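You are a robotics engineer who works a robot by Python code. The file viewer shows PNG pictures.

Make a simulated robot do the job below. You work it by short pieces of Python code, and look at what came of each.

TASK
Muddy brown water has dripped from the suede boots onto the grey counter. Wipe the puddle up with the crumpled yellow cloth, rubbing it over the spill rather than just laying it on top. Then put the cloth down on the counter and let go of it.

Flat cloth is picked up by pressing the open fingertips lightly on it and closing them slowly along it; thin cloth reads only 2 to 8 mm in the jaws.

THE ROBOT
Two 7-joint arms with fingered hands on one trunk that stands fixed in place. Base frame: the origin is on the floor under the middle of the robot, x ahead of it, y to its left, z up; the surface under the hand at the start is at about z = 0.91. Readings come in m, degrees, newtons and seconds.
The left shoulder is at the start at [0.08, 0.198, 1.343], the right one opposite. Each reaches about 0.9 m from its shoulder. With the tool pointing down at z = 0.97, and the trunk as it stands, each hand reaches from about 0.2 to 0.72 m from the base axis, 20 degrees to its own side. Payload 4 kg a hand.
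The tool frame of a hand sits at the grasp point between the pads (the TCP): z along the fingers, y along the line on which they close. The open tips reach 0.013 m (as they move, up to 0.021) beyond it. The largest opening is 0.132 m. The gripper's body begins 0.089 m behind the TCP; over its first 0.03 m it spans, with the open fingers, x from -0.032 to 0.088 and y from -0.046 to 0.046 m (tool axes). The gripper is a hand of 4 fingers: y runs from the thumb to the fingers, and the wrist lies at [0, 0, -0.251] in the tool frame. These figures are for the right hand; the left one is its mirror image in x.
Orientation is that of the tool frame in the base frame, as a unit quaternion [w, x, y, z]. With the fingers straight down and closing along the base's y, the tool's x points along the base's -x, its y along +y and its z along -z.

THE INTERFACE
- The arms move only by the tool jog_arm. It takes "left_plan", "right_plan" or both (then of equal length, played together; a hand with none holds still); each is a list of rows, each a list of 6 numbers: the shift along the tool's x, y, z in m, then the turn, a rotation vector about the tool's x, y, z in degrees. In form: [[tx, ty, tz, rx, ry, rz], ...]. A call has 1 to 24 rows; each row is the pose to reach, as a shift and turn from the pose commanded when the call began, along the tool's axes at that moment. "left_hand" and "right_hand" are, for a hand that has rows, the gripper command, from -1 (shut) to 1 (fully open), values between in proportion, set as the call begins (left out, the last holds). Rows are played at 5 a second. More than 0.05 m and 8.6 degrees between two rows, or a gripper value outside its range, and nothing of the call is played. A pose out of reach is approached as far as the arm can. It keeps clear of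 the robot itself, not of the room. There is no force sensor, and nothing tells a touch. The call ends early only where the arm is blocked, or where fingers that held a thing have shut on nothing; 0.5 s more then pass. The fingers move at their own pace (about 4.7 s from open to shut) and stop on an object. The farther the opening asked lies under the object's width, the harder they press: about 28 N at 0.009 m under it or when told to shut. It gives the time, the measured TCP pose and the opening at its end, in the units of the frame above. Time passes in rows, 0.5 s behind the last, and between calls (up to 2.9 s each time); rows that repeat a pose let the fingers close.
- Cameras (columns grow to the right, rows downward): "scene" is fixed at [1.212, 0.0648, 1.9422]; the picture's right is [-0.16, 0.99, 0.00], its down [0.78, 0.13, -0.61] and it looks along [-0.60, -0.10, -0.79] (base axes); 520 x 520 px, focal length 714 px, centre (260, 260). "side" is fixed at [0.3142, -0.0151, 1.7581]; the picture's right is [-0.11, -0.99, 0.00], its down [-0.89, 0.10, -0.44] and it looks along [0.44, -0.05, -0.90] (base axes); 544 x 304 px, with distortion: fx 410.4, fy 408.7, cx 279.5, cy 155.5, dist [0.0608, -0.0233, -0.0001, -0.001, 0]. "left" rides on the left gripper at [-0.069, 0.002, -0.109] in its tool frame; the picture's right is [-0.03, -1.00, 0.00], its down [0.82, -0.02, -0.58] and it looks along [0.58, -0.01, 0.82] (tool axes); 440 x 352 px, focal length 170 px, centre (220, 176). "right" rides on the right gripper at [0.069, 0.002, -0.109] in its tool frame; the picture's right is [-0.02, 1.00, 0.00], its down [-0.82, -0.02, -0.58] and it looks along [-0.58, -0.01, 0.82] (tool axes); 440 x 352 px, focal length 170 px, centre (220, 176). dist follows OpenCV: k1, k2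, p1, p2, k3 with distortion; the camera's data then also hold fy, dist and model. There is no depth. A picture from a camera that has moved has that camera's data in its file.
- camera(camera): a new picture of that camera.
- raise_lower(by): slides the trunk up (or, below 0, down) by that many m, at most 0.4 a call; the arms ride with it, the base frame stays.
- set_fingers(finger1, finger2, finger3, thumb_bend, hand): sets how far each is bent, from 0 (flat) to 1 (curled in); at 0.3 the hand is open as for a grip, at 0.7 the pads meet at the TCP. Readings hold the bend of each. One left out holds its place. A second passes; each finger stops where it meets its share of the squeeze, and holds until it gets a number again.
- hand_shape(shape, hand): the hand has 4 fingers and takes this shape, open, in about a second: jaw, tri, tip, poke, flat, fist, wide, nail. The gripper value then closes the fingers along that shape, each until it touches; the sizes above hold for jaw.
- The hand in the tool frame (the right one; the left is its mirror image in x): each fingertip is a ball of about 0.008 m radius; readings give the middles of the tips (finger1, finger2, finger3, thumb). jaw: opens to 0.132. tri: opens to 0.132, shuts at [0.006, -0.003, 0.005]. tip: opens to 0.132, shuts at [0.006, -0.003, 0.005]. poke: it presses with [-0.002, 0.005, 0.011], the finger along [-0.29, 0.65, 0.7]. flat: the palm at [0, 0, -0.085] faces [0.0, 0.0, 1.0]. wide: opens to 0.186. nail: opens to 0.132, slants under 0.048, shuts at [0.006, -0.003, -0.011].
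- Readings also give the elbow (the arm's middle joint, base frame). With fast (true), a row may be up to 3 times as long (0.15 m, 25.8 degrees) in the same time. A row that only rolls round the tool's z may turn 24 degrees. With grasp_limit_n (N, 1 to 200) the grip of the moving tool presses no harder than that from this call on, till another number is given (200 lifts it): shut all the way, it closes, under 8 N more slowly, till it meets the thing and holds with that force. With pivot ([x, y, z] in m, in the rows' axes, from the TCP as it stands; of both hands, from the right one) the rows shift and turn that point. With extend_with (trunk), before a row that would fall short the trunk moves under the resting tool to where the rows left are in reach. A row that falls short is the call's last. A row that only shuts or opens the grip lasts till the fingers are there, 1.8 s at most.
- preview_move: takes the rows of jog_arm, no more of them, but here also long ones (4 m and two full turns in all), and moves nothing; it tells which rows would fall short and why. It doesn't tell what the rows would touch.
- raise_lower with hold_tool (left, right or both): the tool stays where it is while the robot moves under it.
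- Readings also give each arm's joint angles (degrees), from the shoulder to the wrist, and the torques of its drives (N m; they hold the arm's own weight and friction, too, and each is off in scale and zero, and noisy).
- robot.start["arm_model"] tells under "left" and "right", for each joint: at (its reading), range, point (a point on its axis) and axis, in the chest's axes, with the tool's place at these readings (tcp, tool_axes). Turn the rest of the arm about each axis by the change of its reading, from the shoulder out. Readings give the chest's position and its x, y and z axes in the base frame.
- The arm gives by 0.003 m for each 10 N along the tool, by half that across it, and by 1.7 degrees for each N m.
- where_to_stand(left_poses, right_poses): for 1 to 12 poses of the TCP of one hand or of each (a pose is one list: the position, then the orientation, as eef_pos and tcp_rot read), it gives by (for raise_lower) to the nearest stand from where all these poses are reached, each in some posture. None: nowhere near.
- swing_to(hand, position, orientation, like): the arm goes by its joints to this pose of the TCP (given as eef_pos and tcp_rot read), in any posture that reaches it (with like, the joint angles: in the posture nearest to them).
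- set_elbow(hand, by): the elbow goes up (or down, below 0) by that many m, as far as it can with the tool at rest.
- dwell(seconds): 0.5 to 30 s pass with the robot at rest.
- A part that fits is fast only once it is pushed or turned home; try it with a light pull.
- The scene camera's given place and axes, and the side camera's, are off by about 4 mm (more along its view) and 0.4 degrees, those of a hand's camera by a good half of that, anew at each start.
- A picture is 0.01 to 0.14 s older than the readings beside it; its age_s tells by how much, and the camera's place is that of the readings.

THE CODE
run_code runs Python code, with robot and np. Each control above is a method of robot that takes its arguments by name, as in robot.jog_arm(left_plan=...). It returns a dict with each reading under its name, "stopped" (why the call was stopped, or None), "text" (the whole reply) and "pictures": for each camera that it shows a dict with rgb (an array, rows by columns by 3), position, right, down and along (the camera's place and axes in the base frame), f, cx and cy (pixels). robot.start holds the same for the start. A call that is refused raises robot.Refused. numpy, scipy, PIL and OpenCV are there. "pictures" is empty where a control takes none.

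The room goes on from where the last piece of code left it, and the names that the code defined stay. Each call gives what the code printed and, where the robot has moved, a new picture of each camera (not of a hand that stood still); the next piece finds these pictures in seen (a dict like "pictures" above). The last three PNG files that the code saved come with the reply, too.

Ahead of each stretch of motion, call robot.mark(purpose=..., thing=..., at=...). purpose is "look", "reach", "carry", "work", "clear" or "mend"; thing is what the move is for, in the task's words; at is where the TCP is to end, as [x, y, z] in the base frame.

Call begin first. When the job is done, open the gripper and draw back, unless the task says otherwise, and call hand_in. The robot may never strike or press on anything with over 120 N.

Request:
begin()

```text
The code runs in /workdir/runs/start0.
t: 0.0
left_eef_pos: [0.6077, 0.1876, 1.1447]
left_tcp_rot: [-0.001, 0.0, 1.0, 0.0]
left_grip_width: 0.1322
left_shape: jaw
left_bend: [0.3, 0.3, 0.3, 0.3]
left_fingertips: [[-0.0174, 0.0736, 0.0055], [0.0182, 0.0741, 0.0043], [0.0174, -0.074, 0.0047], [-0.0183, -0.0733, 0.0049]]
left_joint angles: [-1.2, 33.1, 79.5, 3.1, 113.8, 155.1, -155.0]
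left_joint torques: [1.03, 17.56, 12.22, 6.38, 0.01, 0.18, 0.2]
left_elbow: [0.3111, 0.1934, 1.2972]
right_eef_pos: [0.5708, -0.2775, 1.1562]
right_tcp_rot: [-0.001, 0.0, 1.0, 0.0]
right_grip_width: 0.1319
right_shape: jaw
right_bend: [0.3, 0.3, 0.3, 0.3]
right_fingertips: [[0.0187, 0.0735, 0.005], [-0.0186, 0.0745, 0.0048], [-0.0181, -0.0739, 0.0047], [0.0177, -0.074, 0.005]]
right_joint angles: [9.4, 25.6, 90.4, 2.2, 105.7, 164.0, 6.3]
right_joint torques: [0.21, 15.19, 10.8, 5.57, 0.04, 0.01, -0.03]
right_elbow: [0.2845, -0.2315, 1.2949]
trunk travel left (down, up): [-0.752, 0.088]
chest position: [0.0047, -0.0003, 1.3419]
chest axes: [[1.0, 0.0004, -0.0032], [-0.0004, 1.0, 0.0003], [0.0032, -0.0003, 1.0]]
at 0 s; pictures: scene, right, left, side
```

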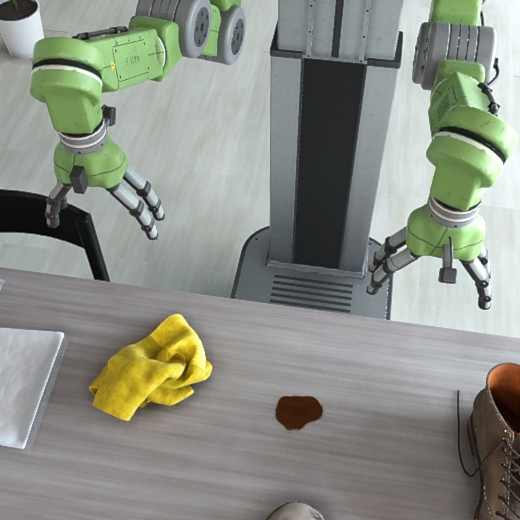

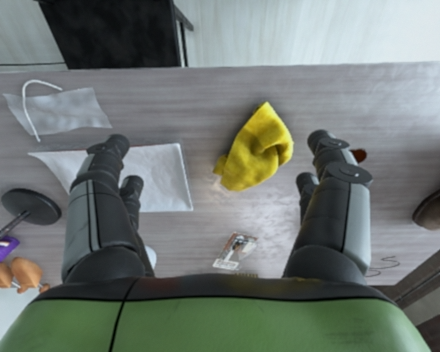

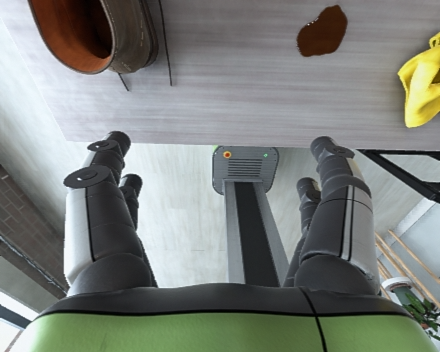

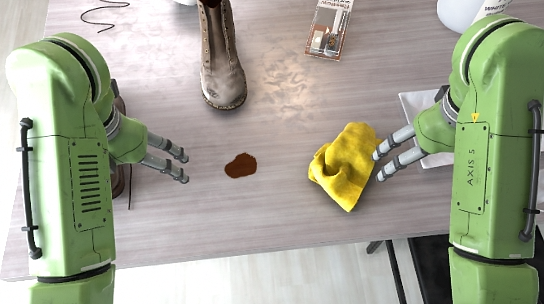

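```python
import cv2
from PIL import Image
S=robot.start
print(S.keys())
P=S['pictures']
for k,v in P.items():
    print(k,{a:(b if a!='rgb' else b.shape) for a,b in v.items()})
print(S['arm_model'])
def up(img,box,s,name):
    x0,y0,x1,y1=box
    im=cv2.resize(img[y0:y1,x0:x1],None,fx=s,fy=s,interpolation=cv2.INTER_CUBIC)
    Image.fromarray(im).save(name)
up(P['scene']['rgb'],(60,280,360,460),4,'a.png')
up(P['side']['rgb'],(180,80,420,240),5,'b.png')
up(P['right']['rgb'],(170,70,390,220),5,'c.png')
```

```text
dict_keys(['stopped', 'text', 't', 'left_eef_pos', 'left_tcp_rot', 'left_grip_width', 'left_shape', 'left_bend', 'left_fingertips', 'left_joint angles', 'left_joint torques', 'left_elbow', 'right_eef_pos', 'right_tcp_rot', 'right_grip_width', 'right_shape', 'right_bend', 'right_fingertips', 'right_joint angles', 'right_joint torques', 'right_elbow', 'trunk travel left (down, up)', 'chest position', 'chest axes', 'pictures', 'arm_model'])
scene {'position': array([1.212 , 0.0648, 1.9422]), 'right': array([-0.1644,  0.9864,  0.    ]), 'down': array([ 0.783 ,  0.1305, -0.6082]), 'along': array([-0.5999, -0.1   , -0.7938]), 'f': 714.3, 'cx': 260.0, 'cy': 260.0, 'age_s': 0.05, 'rgb': (520, 520, 3)}
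right {'position': array([ 0.5023, -0.2773,  1.2652]), 'right': array([ 2.510e-02,  9.997e-01, -2.000e-04]), 'down': array([ 0.8162, -0.0204,  0.5774]), 'along': array([ 0.5772, -0.0148, -0.8164]), 'f': 169.9, 'cx': 220.0, 'cy': 176.0, 'age_s': 0.034, 'rgb': (352, 440, 3)}
left {'position': array([0.6771, 0.1884, 1.254 ]), 'right': array([ 0.0262, -0.9997,  0.0012]), 'down': array([-0.8162, -0.0207,  0.5775]), 'along': array([-0.5772, -0.0161, -0.8165]), 'f': 169.9, 'cx': 220.0, 'cy': 176.0, 'age_s': 0.033, 'rgb': (352, 440, 3)}
side {'position': array([ 0.3142, -0.0151,  1.7581]), 'right': array([-0.1123, -0.9937,  0.    ]), 'down': array([-0.8918,  0.1008, -0.4412]), 'along': array([ 0.4384, -0.0495, -0.8974]), 'f': 410.4, 'cx': 279.5, 'cy': 155.5, 'fy': 408.7, 'dist': array([ 0.0608, -0.0233, -0.0001, -0.001 ,  0.    ]), 'model': 'radial', 'age_s': 0.058, 'rgb': (304, 544, 3)}
{'left': {'at': [-1.17, 33.05, 79.49, 3.06, 113.8, 155.12, -155.0], 'range': [[-107.0, 107.0], [-66.0, 124.0], [-26.0, 95.0], [2.0, 147.0], [-164.0, 164.0], [-164.0, 164.0], [-172.0, 172.0]], 'point': [[0.0753, 0.1979, 0.1004], [0.0757, 0.1979, 0.0003], [0.1677, 0.196, -0.1401], [0.3086, 0.1931, -0.042], [0.4122, 0.191, -0.032], [0.599, 0.1872, 0.0583], [0.5994, 0.1872, -0.0117]], 'axis': [[-0.0032, 0.0003, 1.0], [-0.0205, -0.9998, 0.0002], [-0.0205, -0.9998, 0.0002], [-0.0205, -0.9998, 0.0002], [-0.9002, 0.0183, -0.435], [-0.7877, 0.3657, 0.4958], [-0.0055, 0.0002, 1.0]], 'slides': [False, False, False, False, False, False, False], 'tcp': [0.6004, 0.1872, -0.1931], 'tool_axes': [[-1.0, -0.0005, -0.0055], [-0.0005, 1.0, -0.0002], [0.0055, -0.0002, -1.0]]}, 'right': {'at': [9.38, 25.64, 90.41, 2.15, 105.69, 164.03, 6.28], 'range': [[-107.0, 107.0], [-66.0, 124.0], [-26.0, 95.0], [2.0, 147.0], [-164.0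, 164.0], [-164.0, 164.0], [-172.0, 172.0]], 'point': [[0.0753, -0.1971, 0.1005], [0.0757, -0.1971, 0.0004], [0.1479, -0.209, -0.1507], [0.2808, -0.231, -0.0441], [0.3824, -0.2478, -0.0294], [0.5625, -0.2776, 0.0693], [0.5629, -0.2776, -0.0007]], 'axis': [[0.0032, -0.0003, -1.0], [-0.163, -0.9866, -0.0002], [-0.163, -0.9866, -0.0002], [-0.163, -0.9866, -0.0002], [0.8679, -0.1435, 0.4756], [0.8635, 0.0949, -0.4954], [0.0056, -0.0002, -1.0]], 'slides': [False, False, False, False, False, False, False], 'tcp': [0.5639, -0.2776, -0.1821], 'tool_axes': [[-1.0, -0.0003, -0.0056], [-0.0003, 1.0, -0.0002], [0.0056, -0.0002, -1.0]]}}
at 0 s; pictures: a.png, b.png, c.png
```

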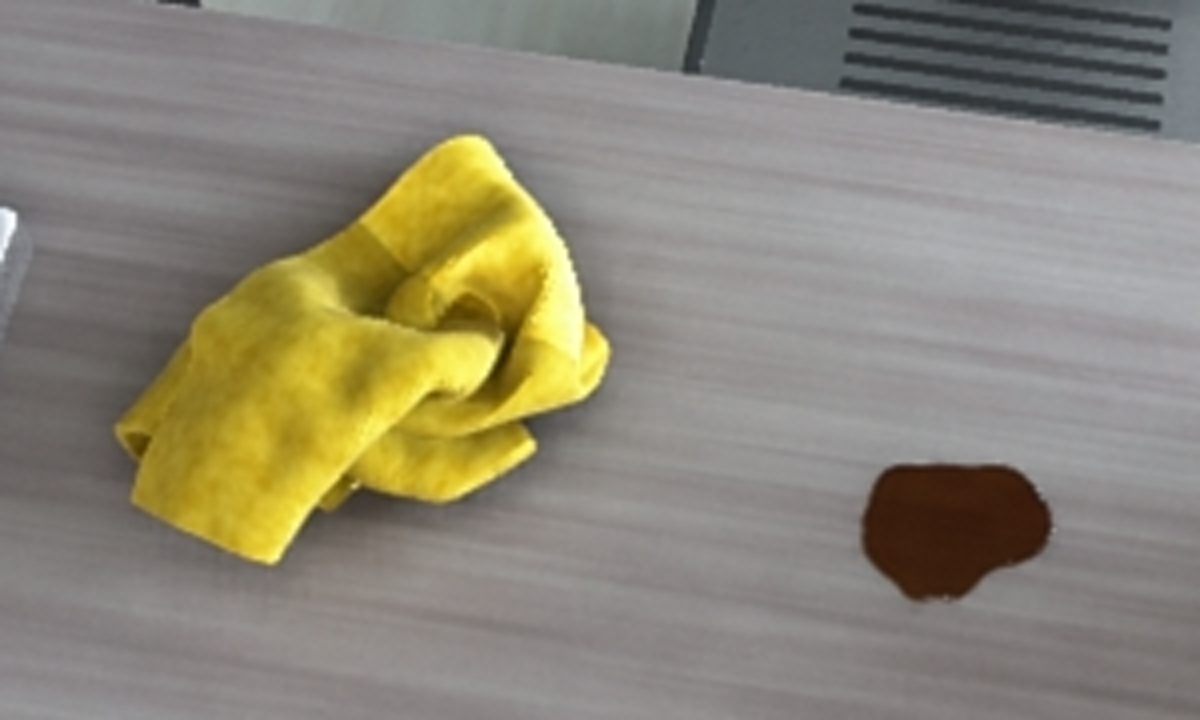

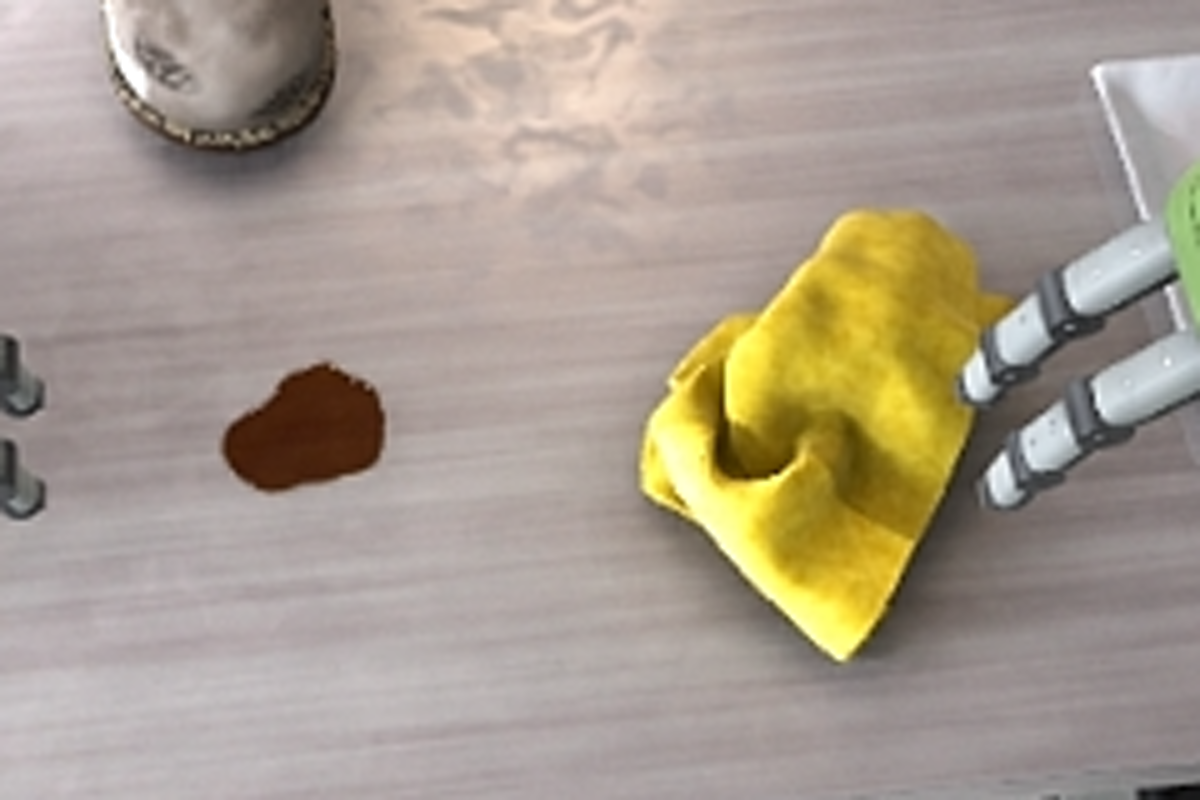

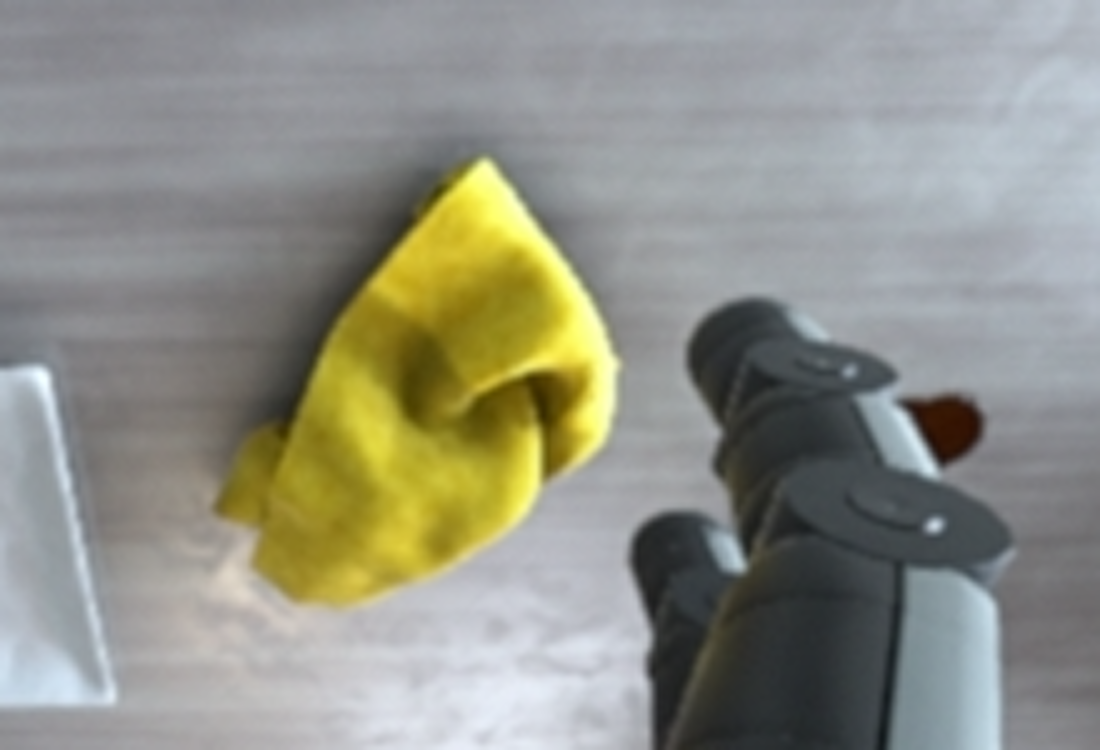

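```python
def ray(c,u,v):
    if 'dist' in c:
        K=np.array([[c['f'],0,c['cx']],[0,c['fy'],c['cy']],[0,0,1]])
        x,y=cv2.undistortPoints(np.array([[[u,v]]],float),K,np.array(c['dist']))[0,0]
    else:
        x,y=(u-c['cx'])/c['f'],(v-c['cy'])/c['f']
    d=c['along']+x*c['right']+y*c['down']
    return np.array(c['position']),d/np.linalg.norm(d)
def onz(c,u,v,z):
    o,d=ray(c,u,v); return o+d*(z-o[2])/d[2]
def proj(c,p):
    p=np.atleast_2d(p)-c['position']
    x=p@c['right'];y=p@c['down'];z=p@c['along']
    x=x/z;y=y/z
    if 'dist' in c:
        k1,k2,p1,p2,k3=c['dist'];r=x*x+y*y
        s=1+k1*r+k2*r*r+k3*r**3
        x,y=x*s+2*p1*x*y+p2*(r+2*x*x),y*s+p1*(r+2*y*y)+2*p2*x*y
    return np.c_[c['cx']+c['f']*x,c['cy']+c.get('fy',c['f'])*y]
def tri(obs):
    A=np.zeros((3,3));b=np.zeros(3)
    for c,u,v in obs:
        o,d=ray(c,u,v);M=np.eye(3)-np.outer(d,d);A+=M;b+=M@o
    p=np.linalg.solve(A,b)
    return p.round(4),[np.round(np.linalg.norm(np.cross(p-ray(c,u,v)[0],ray(c,u,v)[1])),4) for c,u,v in obs]
def hsv(c): return cv2.cvtColor(np.ascontiguousarray(c['rgb']),cv2.COLOR_RGB2HSV)
def ymask(c):
    h=hsv(c); m=((h[...,0]>18)&(h[...,0]<34)&(h[...,1]>130)&(h[...,2]>50)).astype(np.uint8)
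    n,l,st,ce=cv2.connectedComponentsWithStats(m)
    if n<2: return m
    return (l==1+np.argmax(st[1:,4])).astype(np.uint8)
def pmask(c,seed):
    h=hsv(c); m=((h[...,0]<20)&(h[...,1]>110)&(h[...,2]<150)).astype(np.uint8)
    n,l,st,ce=cv2.connectedComponentsWithStats(m)
    i=l[seed[1],seed[0]]
    return (l==i).astype(np.uint8),ce[i]
obs=[]
for k,s in (('scene',(298,411)),('side',(241,166)),('left',(323,32))):
    m,ce=pmask(P[k],s);obs.append((P[k],*ce))
    ct=cv2.findContours(m,cv2.RETR_EXTERNAL,cv2.CHAIN_APPROX_NONE)[0][0][:,0]
    pts=np.array([onz(P[k],u,v,0.91) for u,v in ct]);print(k,ce,onz(P[k],*ce,0.91),pts.min(0),pts.max(0))
print(tri(obs),tri(obs[:2]))
sc=lambda x,y:(P['scene'],60+(x+.5)/4-.5,280+(y+.5)/4-.5)
sd=lambda x,y:(P['side'],180+(x+.5)/5-.5,80+(y+.5)/5-.5)
rt=lambda x,y:(P['right'],170+(x+.5)/5-.5,70+(y+.5)/5-.5)
print('near tip',tri([sc(470,137),sd(843,660),rt(485,158)]))
print('seam',tri([sc(362,222),sd(915,543),rt(365,283)]))
print('fold',tri([sc(430,290),sd(810,440),rt(465,395)]))
print('far corner',tri([sc(272,562),sd(850,213),rt(335,603)]))
print('far corner2',tri([sc(134,497),sd(968,250),rt(253,562)]))
print('small ear',tri([sc(117,432),sd(1015,298),rt(217,510)]))
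# visual hull
xs=np.arange(0.46,0.78,0.002);ys=np.arange(-0.36,-0.06,0.002);zs=np.arange(0.91,1.03,0.002)
G=np.stack(np.meshgrid(xs,ys,zs,indexing='ij'),-1).reshape(-1,3)
ok=np.ones(len(G),bool)
for k in P:
    m=cv2.dilate(cv2.morphologyEx(ymask(P[k]),cv2.MORPH_CLOSE,np.ones((5,5))),np.ones((3,3)));uv=np.round(proj(P[k],G)).astype(int)
    ins=(uv[:,0]>=0)&(uv[:,0]<m.shape[1])&(uv[:,1]>=0)&(uv[:,1]<m.shape[0])
    o=np.ones(len(G),bool);o[ins]=m[uv[ins,1],uv[ins,0]]>0;ok&=o
H=G[ok];print(H.min(0),H.max(0),H.mean(0))
def ortho(c,z,x0=0.35,x1=0.95,y0=-0.5,y1=0.4,r=0.001):
    X,Y=np.meshgrid(np.arange(x1,x0,-r),np.arange(y1,y0,-r),indexing='ij')
    uv=proj(c,np.c_[X.ravel(),Y.ravel(),np.full(X.size,z)]).astype(np.float32)
    im=cv2.remap(np.ascontiguousarray(c['rgb']),uv[:,0].reshape(X.shape),uv[:,1].reshape(X.shape),cv2.INTER_CUBIC)
    for x in np.arange(np.ceil(x0*20)/20,x1,0.05):
        i=int(round((x1-x)/r));cv2.line(im,(0,i),(im.shape[1],i),(0,120,255),1);cv2.putText(im,'%.2f'%x,(0,i-2),0,0.4,(255,0,0))
    for y in np.arange(np.ceil(y0*20)/20,y1,0.05):
        i=int(round((y1-y)/r));cv2.line(im,(i,0),(i,im.shape[0]),(0,120,255),1);cv2.putText(im,'%.2f'%y,(i+2,12),0,0.4,(255,0,0))
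    return im
Image.fromarray(ortho(P['side'],0.91)).save('a.png');Image.fromarray(ortho(P['scene'],0.91)).save('b.png')
hm=(ok.reshape(len(xs),len(ys),len(zs))*(zs-0.908)).max(2)
print('     ',' '.join('%4d'%round(y*100) for y in ys[::5]))
for i in range(len(xs)-5,0,-5): print('%.2f '%xs[i],' '.join('%4d'%(h*1000) for h in hm[i,::5]))
```

```text
scene [297.28949616 411.17250213] [0.71658668 0.04142958 0.91      ] [0.68882974 0.00797677 0.91      ] [0.74847154 0.0784157  0.91      ]
side [241.175      165.96785714] [0.71184363 0.02764358 0.91      ] [ 0.6856047  -0.00645758  0.91      ] [0.74439185 0.06475866 0.91      ]
left [322.77068127  32.76642336] [0.71057022 0.0290653  0.91      ] [ 0.68183269 -0.00353573  0.91      ] [0.74070995 0.06659458 0.91      ]
(array([0.7128, 0.0327, 0.9081]), [np.float64(0.0091), np.float64(0.0049), np.float64(0.0046)]) (array([0.7142, 0.0346, 0.9039]), [np.float64(0.0067), np.float64(0.0067)])
near tip (array([ 0.5751, -0.1891,  0.9168]), [np.float64(0.004), np.float64(0.0031), np.float64(0.001)])
seam (array([ 0.6235, -0.2291,  0.9149]), [np.float64(0.0088), np.float64(0.0051), np.float64(0.004)])
fold (array([ 0.6652, -0.187 ,  0.9399]), [np.float64(0.0091), np.float64(0.0058), np.float64(0.0046)])
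far corner (array([ 0.7851, -0.2293,  0.9271]), [np.float64(0.0174), np.float64(0.0053), np.float64(0.0125)])
far corner2 (array([ 0.7629, -0.281 ,  0.923 ]), [np.float64(0.0072), np.float64(0.0049), np.float64(0.0024)])
small ear (array([ 0.7353, -0.2979,  0.9192]), [np.float64(0.0075), np.float64(0.0059), np.float64(0.0031)])
[ 0.582 -0.294  0.91 ] [ 0.778 -0.128  1.024] [ 0.69120786 -0.20741545  0.94641177]
       -36  -35  -34  -33  -32  -31  -30  -29  -28  -27  -26  -25  -24  -23  -22  -21  -20  -19  -18  -17  -16  -15  -14  -13  -12  -11  -10   -9   -8   -7
0.77     0    0    0    0    0    0    0    0    0   32   40   40   40   40   34   16    0    0    0    0    0    0    0    0    0    0    0    0    0    0
0.76     0    0    0    0    0    0    0    0    0   44   52   52   52   52   46   38    0    0    0    0    0    0    0    0    0    0    0    0    0    0
0.75     0    0    0    0    0    0    0    0   40   56   64   64   64   60   54   50   46   18    0    0    0    0    0    0    0    0    0    0    0    0
0.74     0    0    0    0    0    0    0    0   40   58   74   76   76   72   66   60   56   44   24   20    8    0    0    0    0    0    0    0    0    0
0.73     0    0    0    0    0    0    0   14   34   50   70   88   88   84   74   72   66   58   42   40   32   14    0    0    0    0    0    0    0    0
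0.72     0    0    0    0    0    0    0    0   26   44   64   88   99   94   88   84   78   68   62   50   38   18    0    0    0    0    0    0    0    0
0.71     0    0    0    0    0    0    0    0   12   40   60   80   91  103   99   94   88   78   70   60   42   26   22    0    0    0    0    0    0    0
0.70     0    0    0    0    0    0    0    0    0   30   54   68   82   95  103  103   98   88   78   66   50   42   34    0    0    0    0    0    0    0
0.69     0    0    0    0    0    0    0    0    0   10   42   58   74   84   90  102  103   98   90   72   58   54   42   30    0    0    0    0    0    0
0.68     0    0    0    0    0    0    0    0    0   20   32   48   60   68   80   91  103  106   94   76   70   60   48    0    0    0    0    0    0    0
0.67     0    0    0    0    0    0    0    0    0    0   24   36   48   54   66   82   95  111   99   90   80   72   48    0    0    0    0    0    0    0
0.66     0    0    0    0    0    0    0    0    0    0   14   26   32   44   56   68   86  102  106  102   91   72   42    0    0    0    0    0    0    0
0.65     0    0    0    0    0    0    0    0    0    0    0   12   18   32   46   62   78   91  106  110   95   66    0    0    0    0    0    0    0    0
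0.64     0    0    0    0    0    0    0    0    0    0    0    0    8   22   34   52   68   84   98  107   90   60    0    0    0    0    0    0    0    0
0.63     0    0    0    0    0    0    0    0    0    0    0    0    0   12   26   42   60   74   86   95   84    0    0    0    0    0    0    0    0    0
0.62     0    0    0    0    0    0    0    0    0    0    0    0    0    0   16   34   46   62   76   80   60    0    0    0    0    0    0    0    0    0
0.61     0    0    0    0    0    0    0    0    0    0    0    0    0    0    8   26   40   52   64   66    0    0    0    0    0    0    0    0    0    0
0.60     0    0    0    0    0    0    0    0    0    0    0    0    0    0    0   14   28   42   48   40    0    0    0    0    0    0    0    0    0    0
0.59     0    0    0    0    0    0    0    0    0    0    0    0    0    0    0    4   18   28    0    0    0    0    0    0    0    0    0    0    0    0
0.58     0    0    0    0    0    0    0    0    0    0    0    0    0    0    0    0    0    0    0    0    0    0    0    0    0    0    0    0    0    0
0.57     0    0    0    0    0    0    0    0    0    0    0    0    0    0    0    0    0    0    0    0    0    0    0    0    0    0    0    0    0    0
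0.56     0    0    0    0    0    0    0    0    0    0    0    0    0    0    0    0    0    0    0    0    0    0    0    0    0    0    0    0    0    0
0.55     0    0    0    0    0    0    0    0    0    0    0    0    0    0    0    0    0    0    0    0    0    0    0    0    0    0    0    0    0    0
0.54     0    0    0    0    0    0    0    0    0    0    0    0    0    0    0    0    0    0    0    0    0    0    0    0    0    0    0    0    0    0
0.53     0    0    0    0    0    0    0    0    0    0    0    0    0    0    0    0    0    0    0    0    0    0    0    0    0    0    0    0    0    0
0.52     0    0    0    0    0    0    0    0    0    0    0    0    0    0    0    0    0    0    0    0    0    0    0    0    0    0    0    0    0    0
0.51     0    0    0    0    0    0    0    0    0    0    0    0    0    0    0    0    0    0    0    0    0    0    0    0    0    0    0    0    0    0
0.50     0    0    0    0    0    0    0    0    0    0    0    0    0    0    0    0    0    0    0    0    0    0    0    0    0    0    0    0    0    0
0.49     0    0    0    0    0    0    0    0    0    0    0    0    0    0    0    0    0    0    0    0    0    0    0    0    0    0    0    0    0    0
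0.48     0    0    0    0    0    0    0    0    0    0    0    0    0    0    0    0    0    0    0    0    0    0    0    0    0    0    0    0    0    0
0.47     0    0    0    0    0    0    0    0    0    0    0    0    0    0    0    0    0    0    0    0    0    0    0    0    0    0    0    0    0    0
at 0 s; pictures: a.png, b.png
```

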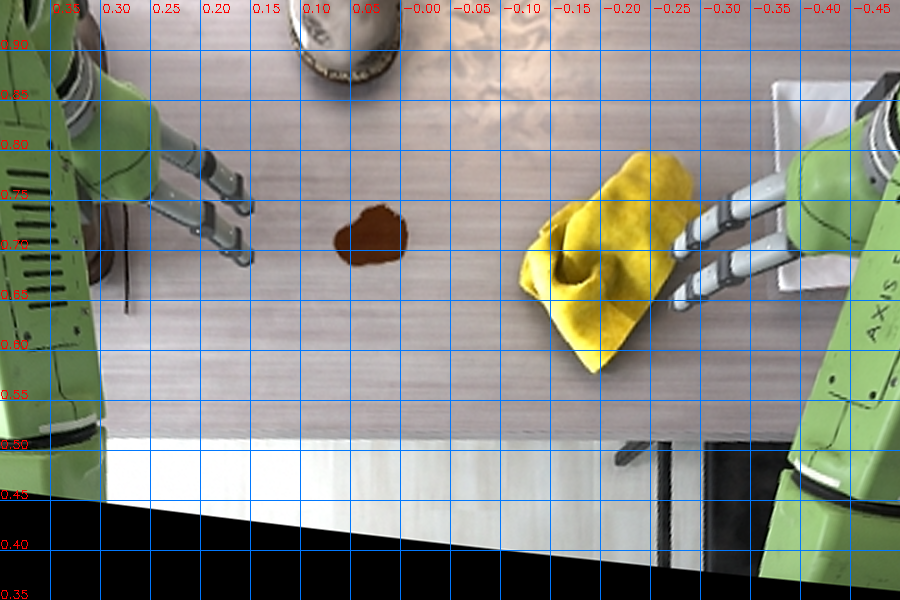

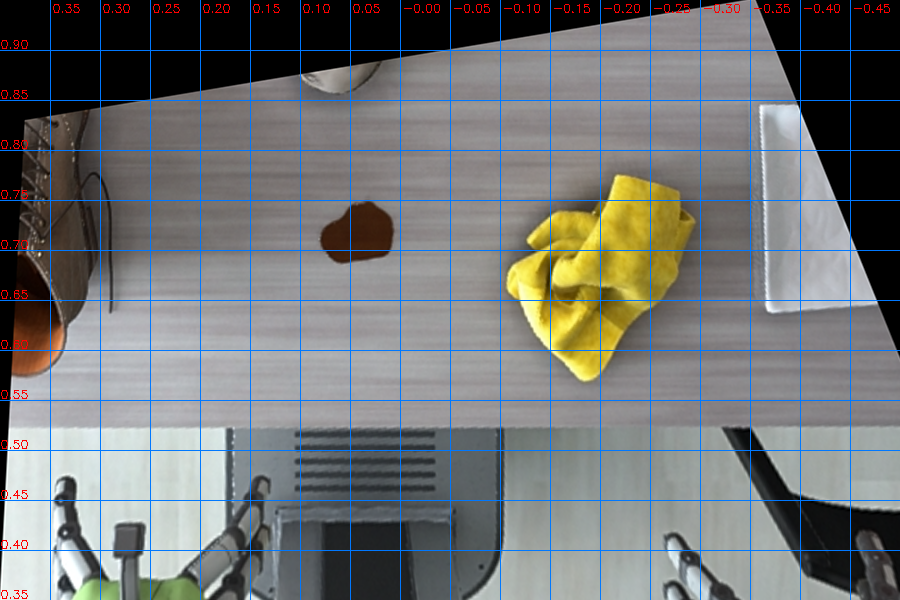

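```python
from scipy.spatial.transform import Rotation as Rot, Slerp
R0=np.array([[-1,0,0],[0,1,0],[0,0,-1.]])
def ori(yaw,tilt):
    return Rot.from_euler('z',yaw,degrees=True).as_matrix()@Rot.from_euler('y',-tilt,degrees=True).as_matrix()@R0
def q(R):
    x,y,z,w=Rot.from_matrix(R).as_quat();return [float(w),float(x),float(y),float(z)]
def Rq(qq): return Rot.from_quat([qq[1],qq[2],qq[3],qq[0]]).as_matrix()
print(ori(0,20)[:,2])
for t in (0,10,15,20,25,30):
    poses=[[0.70,-0.212,0.93]+q(ori(-30,t)),[0.76,0.03,0.93]+q(ori(15,t)),[0.72,0.08,0.93]+q(ori(15,t)),[0.66,0.0,0.93]+q(ori(15,t))]
    try:
        r=robot.where_to_stand(right_poses=poses);print(t,r['text'])
        r=robot.where_to_stand(right_poses=poses[:1]);print(t,'grasp only',r['text'])
    except Exception as e: print(t,e)
up(P['left']['rgb'],(280,0,440,150),6,'a.png')
up(P['scene']['rgb'],(0,130,520,330),3,'b.png')
up(P['side']['rgb'],(0,0,544,304),3,'c.png')
```

```text
[ 0.34202014  0.         -0.93969262]
0 by: None
0 grasp only by: None
10 by: None
10 grasp only by: -0.1
15 by: None
15 grasp only by: -0.1
20 by: None
20 grasp only by: -0.1
25 by: -0.2
25 grasp only by: -0.2
30 by: -0.2
30 grasp only by: -0.1
at 0 s; pictures: scene, side, a.png, b.png, c.png
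```

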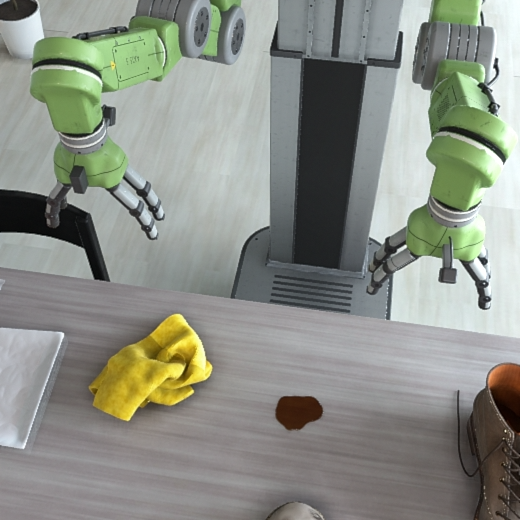

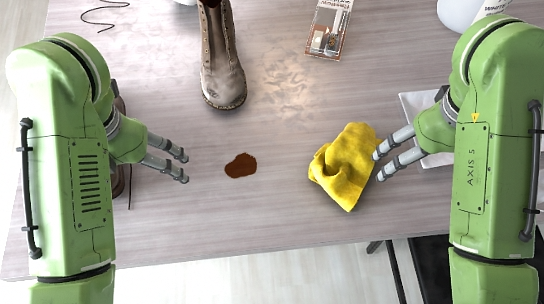

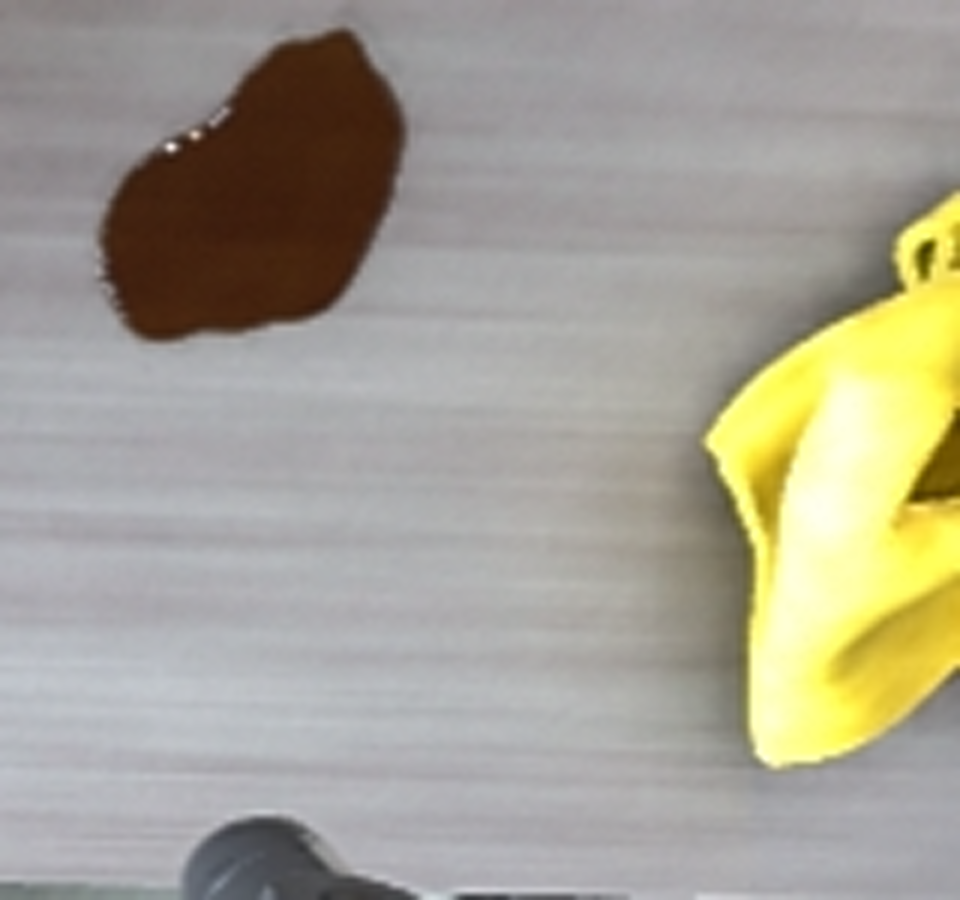

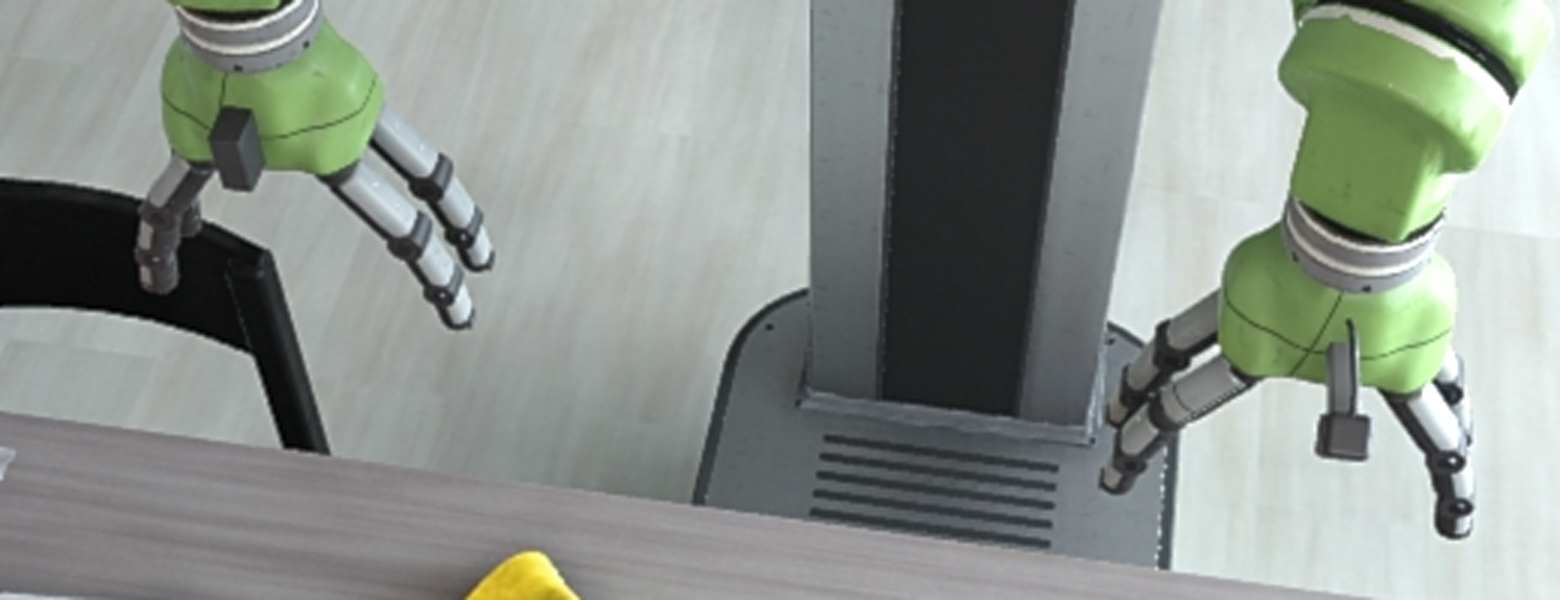

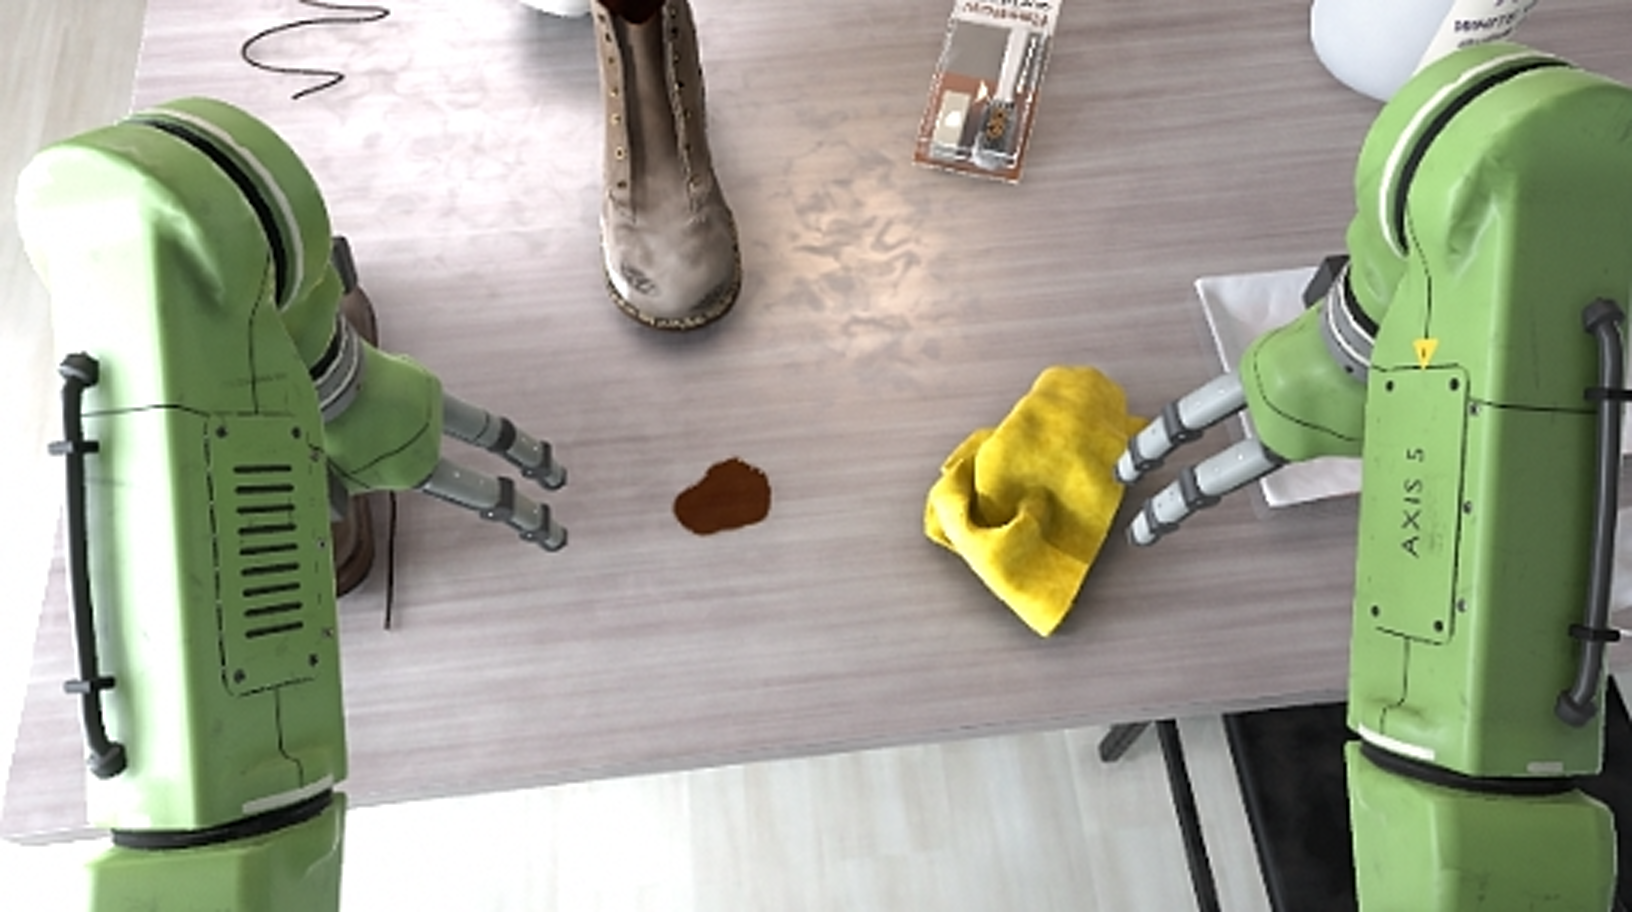

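```python
from scipy.optimize import least_squares
AM=S['arm_model']
def fk(j,hand='right',chest=None,axes=None,allp=False):
    m=AM[hand];R=np.eye(3);t=np.zeros(3);pts=[]
    for a,a0,p,ax in zip(j,m['at'],m['point'],m['axis']):
        ax=np.array(ax)/np.linalg.norm(ax);p=np.array(p)
        pts.append(R@p+t)
        Ri=Rot.from_rotvec(ax*np.radians(a-a0)).as_matrix()
        t=t+R@(p-Ri@p);R=R@Ri
    C=np.array(S['chest axes']).T
    c=np.array(S['chest position'] if chest is None else chest)
    if allp: return np.array([C@p+c for p in pts])
    return C@(R@np.array(m['tcp'])+t)+c, C@R@np.array(m['tool_axes']).T
print(fk(AM['right']['at']))
def ik(p,R,j0,dz,hand='right'):
    c=np.array(S['chest position'])+[0,0,dz];rg=np.array(AM[hand]['range'])
    j0=np.clip(j0,rg[:,0]+.01,rg[:,1]-.01)
    def f(j):
        a,B=fk(j,hand,c);return np.r_[(a-p)*1000,Rot.from_matrix(B@R.T).as_rotvec()*300,(j-j0)*0.003]
    r=least_squares(f,j0,bounds=(rg[:,0],rg[:,1]),max_nfev=60)
    return r.x,np.linalg.norm(r.fun[:6])
j0=np.array(AM['right']['at'])
for dz in (-0.1,-0.15,-0.2):
  for t in (15,20,25,30):
    j=j0;out=[]
    for p,yw in (([0.70,-0.212,0.93],-30),([0.72,0.03,0.93],15),([0.72,0.08,0.93],15),([0.75,0.03,0.93],15)):
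        j,e=ik(np.array(p),ori(yw,t),j,dz);out.append((j.round(0).tolist(),round(e,1)))
    print(dz,t,out)
```

```text
(array([ 0.56812832, -0.27761981,  1.15791224]), array([[-1.00001780e+00, -7.00640000e-04,  2.40008000e-03],
       [-6.98320000e-04,  9.99999940e-01,  1.02240000e-04],
       [-2.40009000e-03,  1.00960000e-04, -1.00001798e+00]]))
-0.1 15 [([-2.0, 33.0, 49.0, 26.0, 133.0, 117.0, 81.0], np.float64(0.0)), ([-20.0, 54.0, 28.0, 19.0, 147.0, 103.0, 63.0], np.float64(0.0)), ([-24.0, 66.0, 13.0, 16.0, 148.0, 97.0, 70.0], np.float64(0.0)), ([-19.0, 79.0, -4.0, 17.0, 152.0, 91.0, 67.0], np.float64(0.0))]
-0.1 20 [([-3.0, 26.0, 53.0, 30.0, 132.0, 113.0, 84.0], np.float64(0.0)), ([-20.0, 44.0, 37.0, 22.0, 147.0, 101.0, 64.0], np.float64(0.0)), ([-25.0, 53.0, 28.0, 20.0, 147.0, 96.0, 70.0], np.float64(0.0)), ([-19.0, 58.0, 22.0, 18.0, 151.0, 93.0, 66.0], np.float64(0.0))]
-0.1 25 [([-4.0, 21.0, 57.0, 33.0, 131.0, 109.0, 87.0], np.float64(0.0)), ([-20.0, 36.0, 44.0, 26.0, 148.0, 97.0, 66.0], np.float64(0.0)), ([-25.0, 43.0, 36.0, 23.0, 148.0, 94.0, 72.0], np.float64(0.0)), ([-19.0, 47.0, 33.0, 21.0, 151.0, 91.0, 67.0], np.float64(0.0))]
-0.1 30 [([-5.0, 15.0, 58.0, 38.0, 130.0, 105.0, 90.0], np.float64(0.0)), ([-21.0, 28.0, 48.0, 31.0, 149.0, 93.0, 68.0], np.float64(0.0)), ([-25.0, 35.0, 42.0, 28.0, 148.0, 90.0, 74.0], np.float64(0.0)), ([-20.0, 39.0, 39.0, 26.0, 152.0, 88.0, 69.0], np.float64(0.0))]
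-0.15 15 [([-2.0, 36.0, 50.0, 27.0, 128.0, 125.0, 75.0], np.float64(0.0)), ([-20.0, 57.0, 29.0, 20.0, 143.0, 111.0, 59.0], np.float64(0.0)), ([-24.0, 68.0, 16.0, 17.0, 145.0, 105.0, 66.0], np.float64(0.0)), ([-19.0, 77.0, 5.0, 16.0, 148.0, 100.0, 63.0], np.float64(0.0))]
-0.15 20 [([-3.0, 30.0, 55.0, 30.0, 127.0, 121.0, 78.0], np.float64(0.0)), ([-20.0, 47.0, 39.0, 23.0, 144.0, 108.0, 60.0], np.float64(0.0)), ([-25.0, 55.0, 30.0, 20.0, 144.0, 104.0, 67.0], np.float64(0.0)), ([-19.0, 60.0, 25.0, 19.0, 147.0, 101.0, 63.0], np.float64(0.0))]
-0.15 25 [([-4.0, 24.0, 59.0, 33.0, 127.0, 117.0, 81.0], np.float64(0.0)), ([-20.0, 39.0, 46.0, 27.0, 145.0, 105.0, 62.0], np.float64(0.0)), ([-25.0, 46.0, 38.0, 24.0, 145.0, 101.0, 68.0], np.float64(0.0)), ([-19.0, 50.0, 35.0, 22.0, 148.0, 98.0, 64.0], np.float64(0.0))]
-0.15 30 [([-5.0, 19.0, 62.0, 37.0, 126.0, 112.0, 84.0], np.float64(0.0)), ([-21.0, 31.0, 51.0, 31.0, 146.0, 100.0, 64.0], np.float64(0.0)), ([-25.0, 38.0, 45.0, 28.0, 145.0, 97.0, 70.0], np.float64(0.0)), ([-20.0, 41.0, 42.0, 26.0, 149.0, 95.0, 66.0], np.float64(0.0))]
-0.2 15 [([-2.0, 42.0, 51.0, 26.0, 122.0, 134.0, 69.0], np.float64(0.0)), ([-20.0, 62.0, 29.0, 20.0, 139.0, 118.0, 55.0], np.float64(0.0)), ([-24.0, 73.0, 15.0, 18.0, 141.0, 111.0, 63.0], np.float64(0.0)), ([-19.0, 82.0, 4.0, 17.0, 145.0, 106.0, 61.0], np.float64(0.0))]
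-0.2 20 [([-3.0, 35.0, 56.0, 29.0, 122.0, 129.0, 72.0], np.float64(0.0)), ([-20.0, 52.0, 39.0, 23.0, 140.0, 115.0, 57.0], np.float64(0.0)), ([-25.0, 60.0, 29.0, 21.0, 141.0, 111.0, 63.0], np.float64(0.0)), ([-19.0, 65.0, 24.0, 19.0, 144.0, 107.0, 60.0], np.float64(0.0))]
-0.2 25 [([-4.0, 29.0, 60.0, 32.0, 122.0, 125.0, 75.0], np.float64(0.0)), ([-20.0, 43.0, 46.0, 27.0, 141.0, 112.0, 58.0], np.float64(0.0)), ([-25.0, 51.0, 39.0, 24.0, 141.0, 108.0, 65.0], np.float64(0.0)), ([-19.0, 54.0, 35.0, 23.0, 145.0, 105.0, 61.0], np.float64(0.0))]
-0.2 30 [([-5.0, 23.0, 63.0, 36.0, 122.0, 120.0, 79.0], np.float64(0.0)), ([-21.0, 36.0, 51.0, 31.0, 143.0, 107.0, 61.0], np.float64(0.0)), ([-25.0, 42.0, 45.0, 28.0, 142.0, 104.0, 67.0], np.float64(0.0)), ([-20.0, 46.0, 42.0, 27.0, 146.0, 102.0, 63.0], np.float64(0.0))]
at 0 s; pictures: none, as the robot has not moved
```

```python
def adj(c,x):
    d=dict(c);R=Rot.from_rotvec(x[3:]).as_matrix()
    d['position']=c['position']+x[:3]
    for k in('right','down','along'): d[k]=R@c[k]
    return d
names=['scene','side','left','right']
b3=lambda x,y:((x+.5)/3-.5,130+(y+.5)/3-.5)
c3=lambda x,y:((x+.5)/3-.5,(y+.5)/3-.5)
tipw=lambda h,i:np.array(S[h+'_eef_pos'])+Rq(S[h+'_tcp_rot'])@np.array(S[h+'_fingertips'][i])
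for h in('left','right'):
    for i in range(4):
        p=tipw(h,i);print(h,i,p.round(3),((proj(P['scene'],p)[0]-[0,130]+.5)*3-.5).round(),((proj(P['side'],p)[0]+.5)*3-.5).round())
```

```text
left 0 [0.625 0.261 1.139] [1422.  511.] [270. 511.]
left 1 [0.589 0.262 1.14 ] [1423.  447.] [262. 571.]
left 2 [0.59  0.114 1.14 ] [1102.  407.] [546. 540.]
left 3 [0.626 0.114 1.14 ] [1097.  469.] [544. 482.]
right 0 [ 0.552 -0.204  1.151] [461. 247.] [1142.  536.]
right 1 [ 0.589 -0.203  1.151] [444. 305.] [1125.  474.]
right 2 [ 0.589 -0.351  1.151] [148. 265.] [1393.  447.]
right 3 [ 0.553 -0.352  1.151] [173. 212.] [1414.  506.]
at 0 s; pictures: none, as the robot has not moved
```

```python
known=[('scene',tipw('left',0),b3(1453,520)),('scene',tipw('left',3),b3(1114,478)),('scene',tipw('right',0),b3(480,256)),('scene',tipw('right',1),b3(458,313)),('scene',tipw('right',2),b3(158,277)),
('side',tipw('left',2),c3(553,539)),('side',tipw('left',3),c3(554,477)),('side',tipw('right',0),c3(1142,531)),('side',tipw('right',1),c3(1128,469))]
pc={k:pmask(P[k],s)[1] for k,s in (('scene',(298,411)),('side',(241,166)),('left',(323,32)))}
feat=[pc,
 {'scene':(458.3,390),'side':c3(388,629),'left':(171,85.5)},
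 {'scene':(24,447),'side':c3(1197,280),'right':(192.5,210)},
 {'scene':(63.5,332.5),'side':c3(1269,505),'right':(179,143)},
 {'scene':sc(470,137)[1:],'side':sd(843,660)[1:],'right':rt(485,158)[1:]}][:4]
X0=np.array([tri([(P[k],*uv) for k,uv in f.items()])[0] for f in feat]);print(X0)
def res(x):
    C={k:adj(P[k],x[6*i:6*i+6]) for i,k in enumerate(names)};X=x[24:].reshape(-1,3);r=[]
    for i,k in enumerate(names):
        s=1 if i<2 else .55
        r+=list(x[6*i:6*i+3]/(.004*s))+list(x[6*i+3:6*i+6]/(.006*s))
    for k,p,uv in known: r+=list((proj(C[k],p)[0]-uv)/1.5)
    for f,p in zip(feat,X):
        for k,uv in f.items(): r+=list((proj(C[k],p)[0]-uv)/.7)
    r+=[(X[0,2]-X[1,2]+.001)/.001,(X[0,2]-X[2,2]+.003)/.003,(X[0,2]-X[3,2]+.003)/.003]
    return np.array(r)
r=least_squares(res,np.r_[np.zeros(24),X0.ravel()]);print(r.x[:24].reshape(4,6).round(4),r.x[24:].reshape(-1,3).round(4),r.fun.round(1))
CAL={k:r.x[6*i:6*i+6] for i,k in enumerate(names)}
C={k:adj(P[k],CAL[k]) for k in names}
sc=lambda x,y:(C['scene'],60+(x+.5)/4-.5,280+(y+.5)/4-.5)
sd=lambda x,y:(C['side'],180+(x+.5)/5-.5,80+(y+.5)/5-.5)
rt=lambda x,y:(C['right'],170+(x+.5)/5-.5,70+(y+.5)/5-.5)
lf=lambda x,y:(C['left'],280+(x+.5)/6-.5,(y+.5)/6-.5)
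print('near tip',tri([sd(843,660),rt(485,158),lf(770,768)]))
print('seam',tri([sc(362,222),sd(915,543),rt(365,283)]))
print('fold',tri([sc(430,290),sd(810,440),rt(465,395)]))
print('far corner2',tri([sc(134,497),sd(968,250),rt(253,562)]))
print('small ear',tri([sc(117,432),sd(1015,298),rt(217,510)]))
print('left corner',tri([sc(608,350),sd(643,490),lf(705,440)]))
print('left loop',tri([sc(533,440),sd(672,378),lf(900,245)]))
ims=[]
for z in (0.91,0.93,0.95):
    ims.append(np.hstack([ortho(C[k],z,0.55,0.82,-0.33,-0.08,0.0006) for k in('scene','side','right')]))
Image.fromarray(np.vstack(ims)).save('a.png')
```

```text
[[ 0.7128  0.0327  0.9081]
 [ 0.6351  0.2805  0.9064]
 [ 0.8506 -0.3593  0.9328]
 [ 0.6502 -0.365   0.9326]]
[[-0.005  -0.0016 -0.0044 -0.0042  0.0024  0.008 ]
 [-0.0012  0.0002  0.0022  0.0082  0.0014 -0.0075]
 [ 0.0019  0.0014  0.002   0.0008 -0.0014 -0.0011]
 [-0.0026  0.0004 -0.002   0.0007  0.0034  0.0004]] [[ 0.7121  0.0322  0.9168]
 [ 0.6347  0.2765  0.9176]
 [ 0.8469 -0.361   0.9281]
 [ 0.6469 -0.368   0.9276]] [-1.2 -0.4 -1.1 -0.7  0.4  1.3 -0.3  0.1  0.5  1.4  0.2 -1.3  0.8  0.6
  0.9  0.2 -0.4 -0.3 -1.2  0.2 -0.9  0.2  1.   0.1 -1.5  1.1  0.9  0.5
 -0.3 -0.4  0.6 -0.1  1.4 -1.2  0.   0.2 -0.7  1.   0.9 -0.3  0.2 -0.3
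  0.6 -1.6 -0.7 -2.5  0.6  0.2 -0.8 -0.5  0.1  0.1 -1.  -0.3 -1.1  0.5
 -0.9  1.5  0.6 -0.9  0.9  1.5  1.1  0.7 -0.4 -0.3  0.2 -2.8 -2.6]
near tip (array([ 0.571 , -0.1891,  0.9206]), [np.float64(0.0027), np.float64(0.0017), np.float64(0.0015)])
seam (array([ 0.6198, -0.2306,  0.9155]), [np.float64(0.0011), np.float64(0.0023), np.float64(0.0024)])
fold (array([ 0.6613, -0.1887,  0.9408]), [np.float64(0.0021), np.float64(0.004), np.float64(0.0038)])
far corner2 (array([ 0.759 , -0.2825,  0.9222]), [np.float64(0.0003), np.float64(0.0014), np.float64(0.0012)])
small ear (array([ 0.7315, -0.2994,  0.9182]), [np.float64(0.0005), np.float64(0.003), np.float64(0.0027)])
left corner (array([ 0.6618, -0.115 ,  0.916 ]), [np.float64(0.0012), np.float64(0.0009), np.float64(0.0015)])
left loop (array([ 0.7088, -0.1344,  0.9226]), [np.float64(0.0008), np.float64(0.0024), np.float64(0.0026)])
at 0 s; pictures: a.png
```

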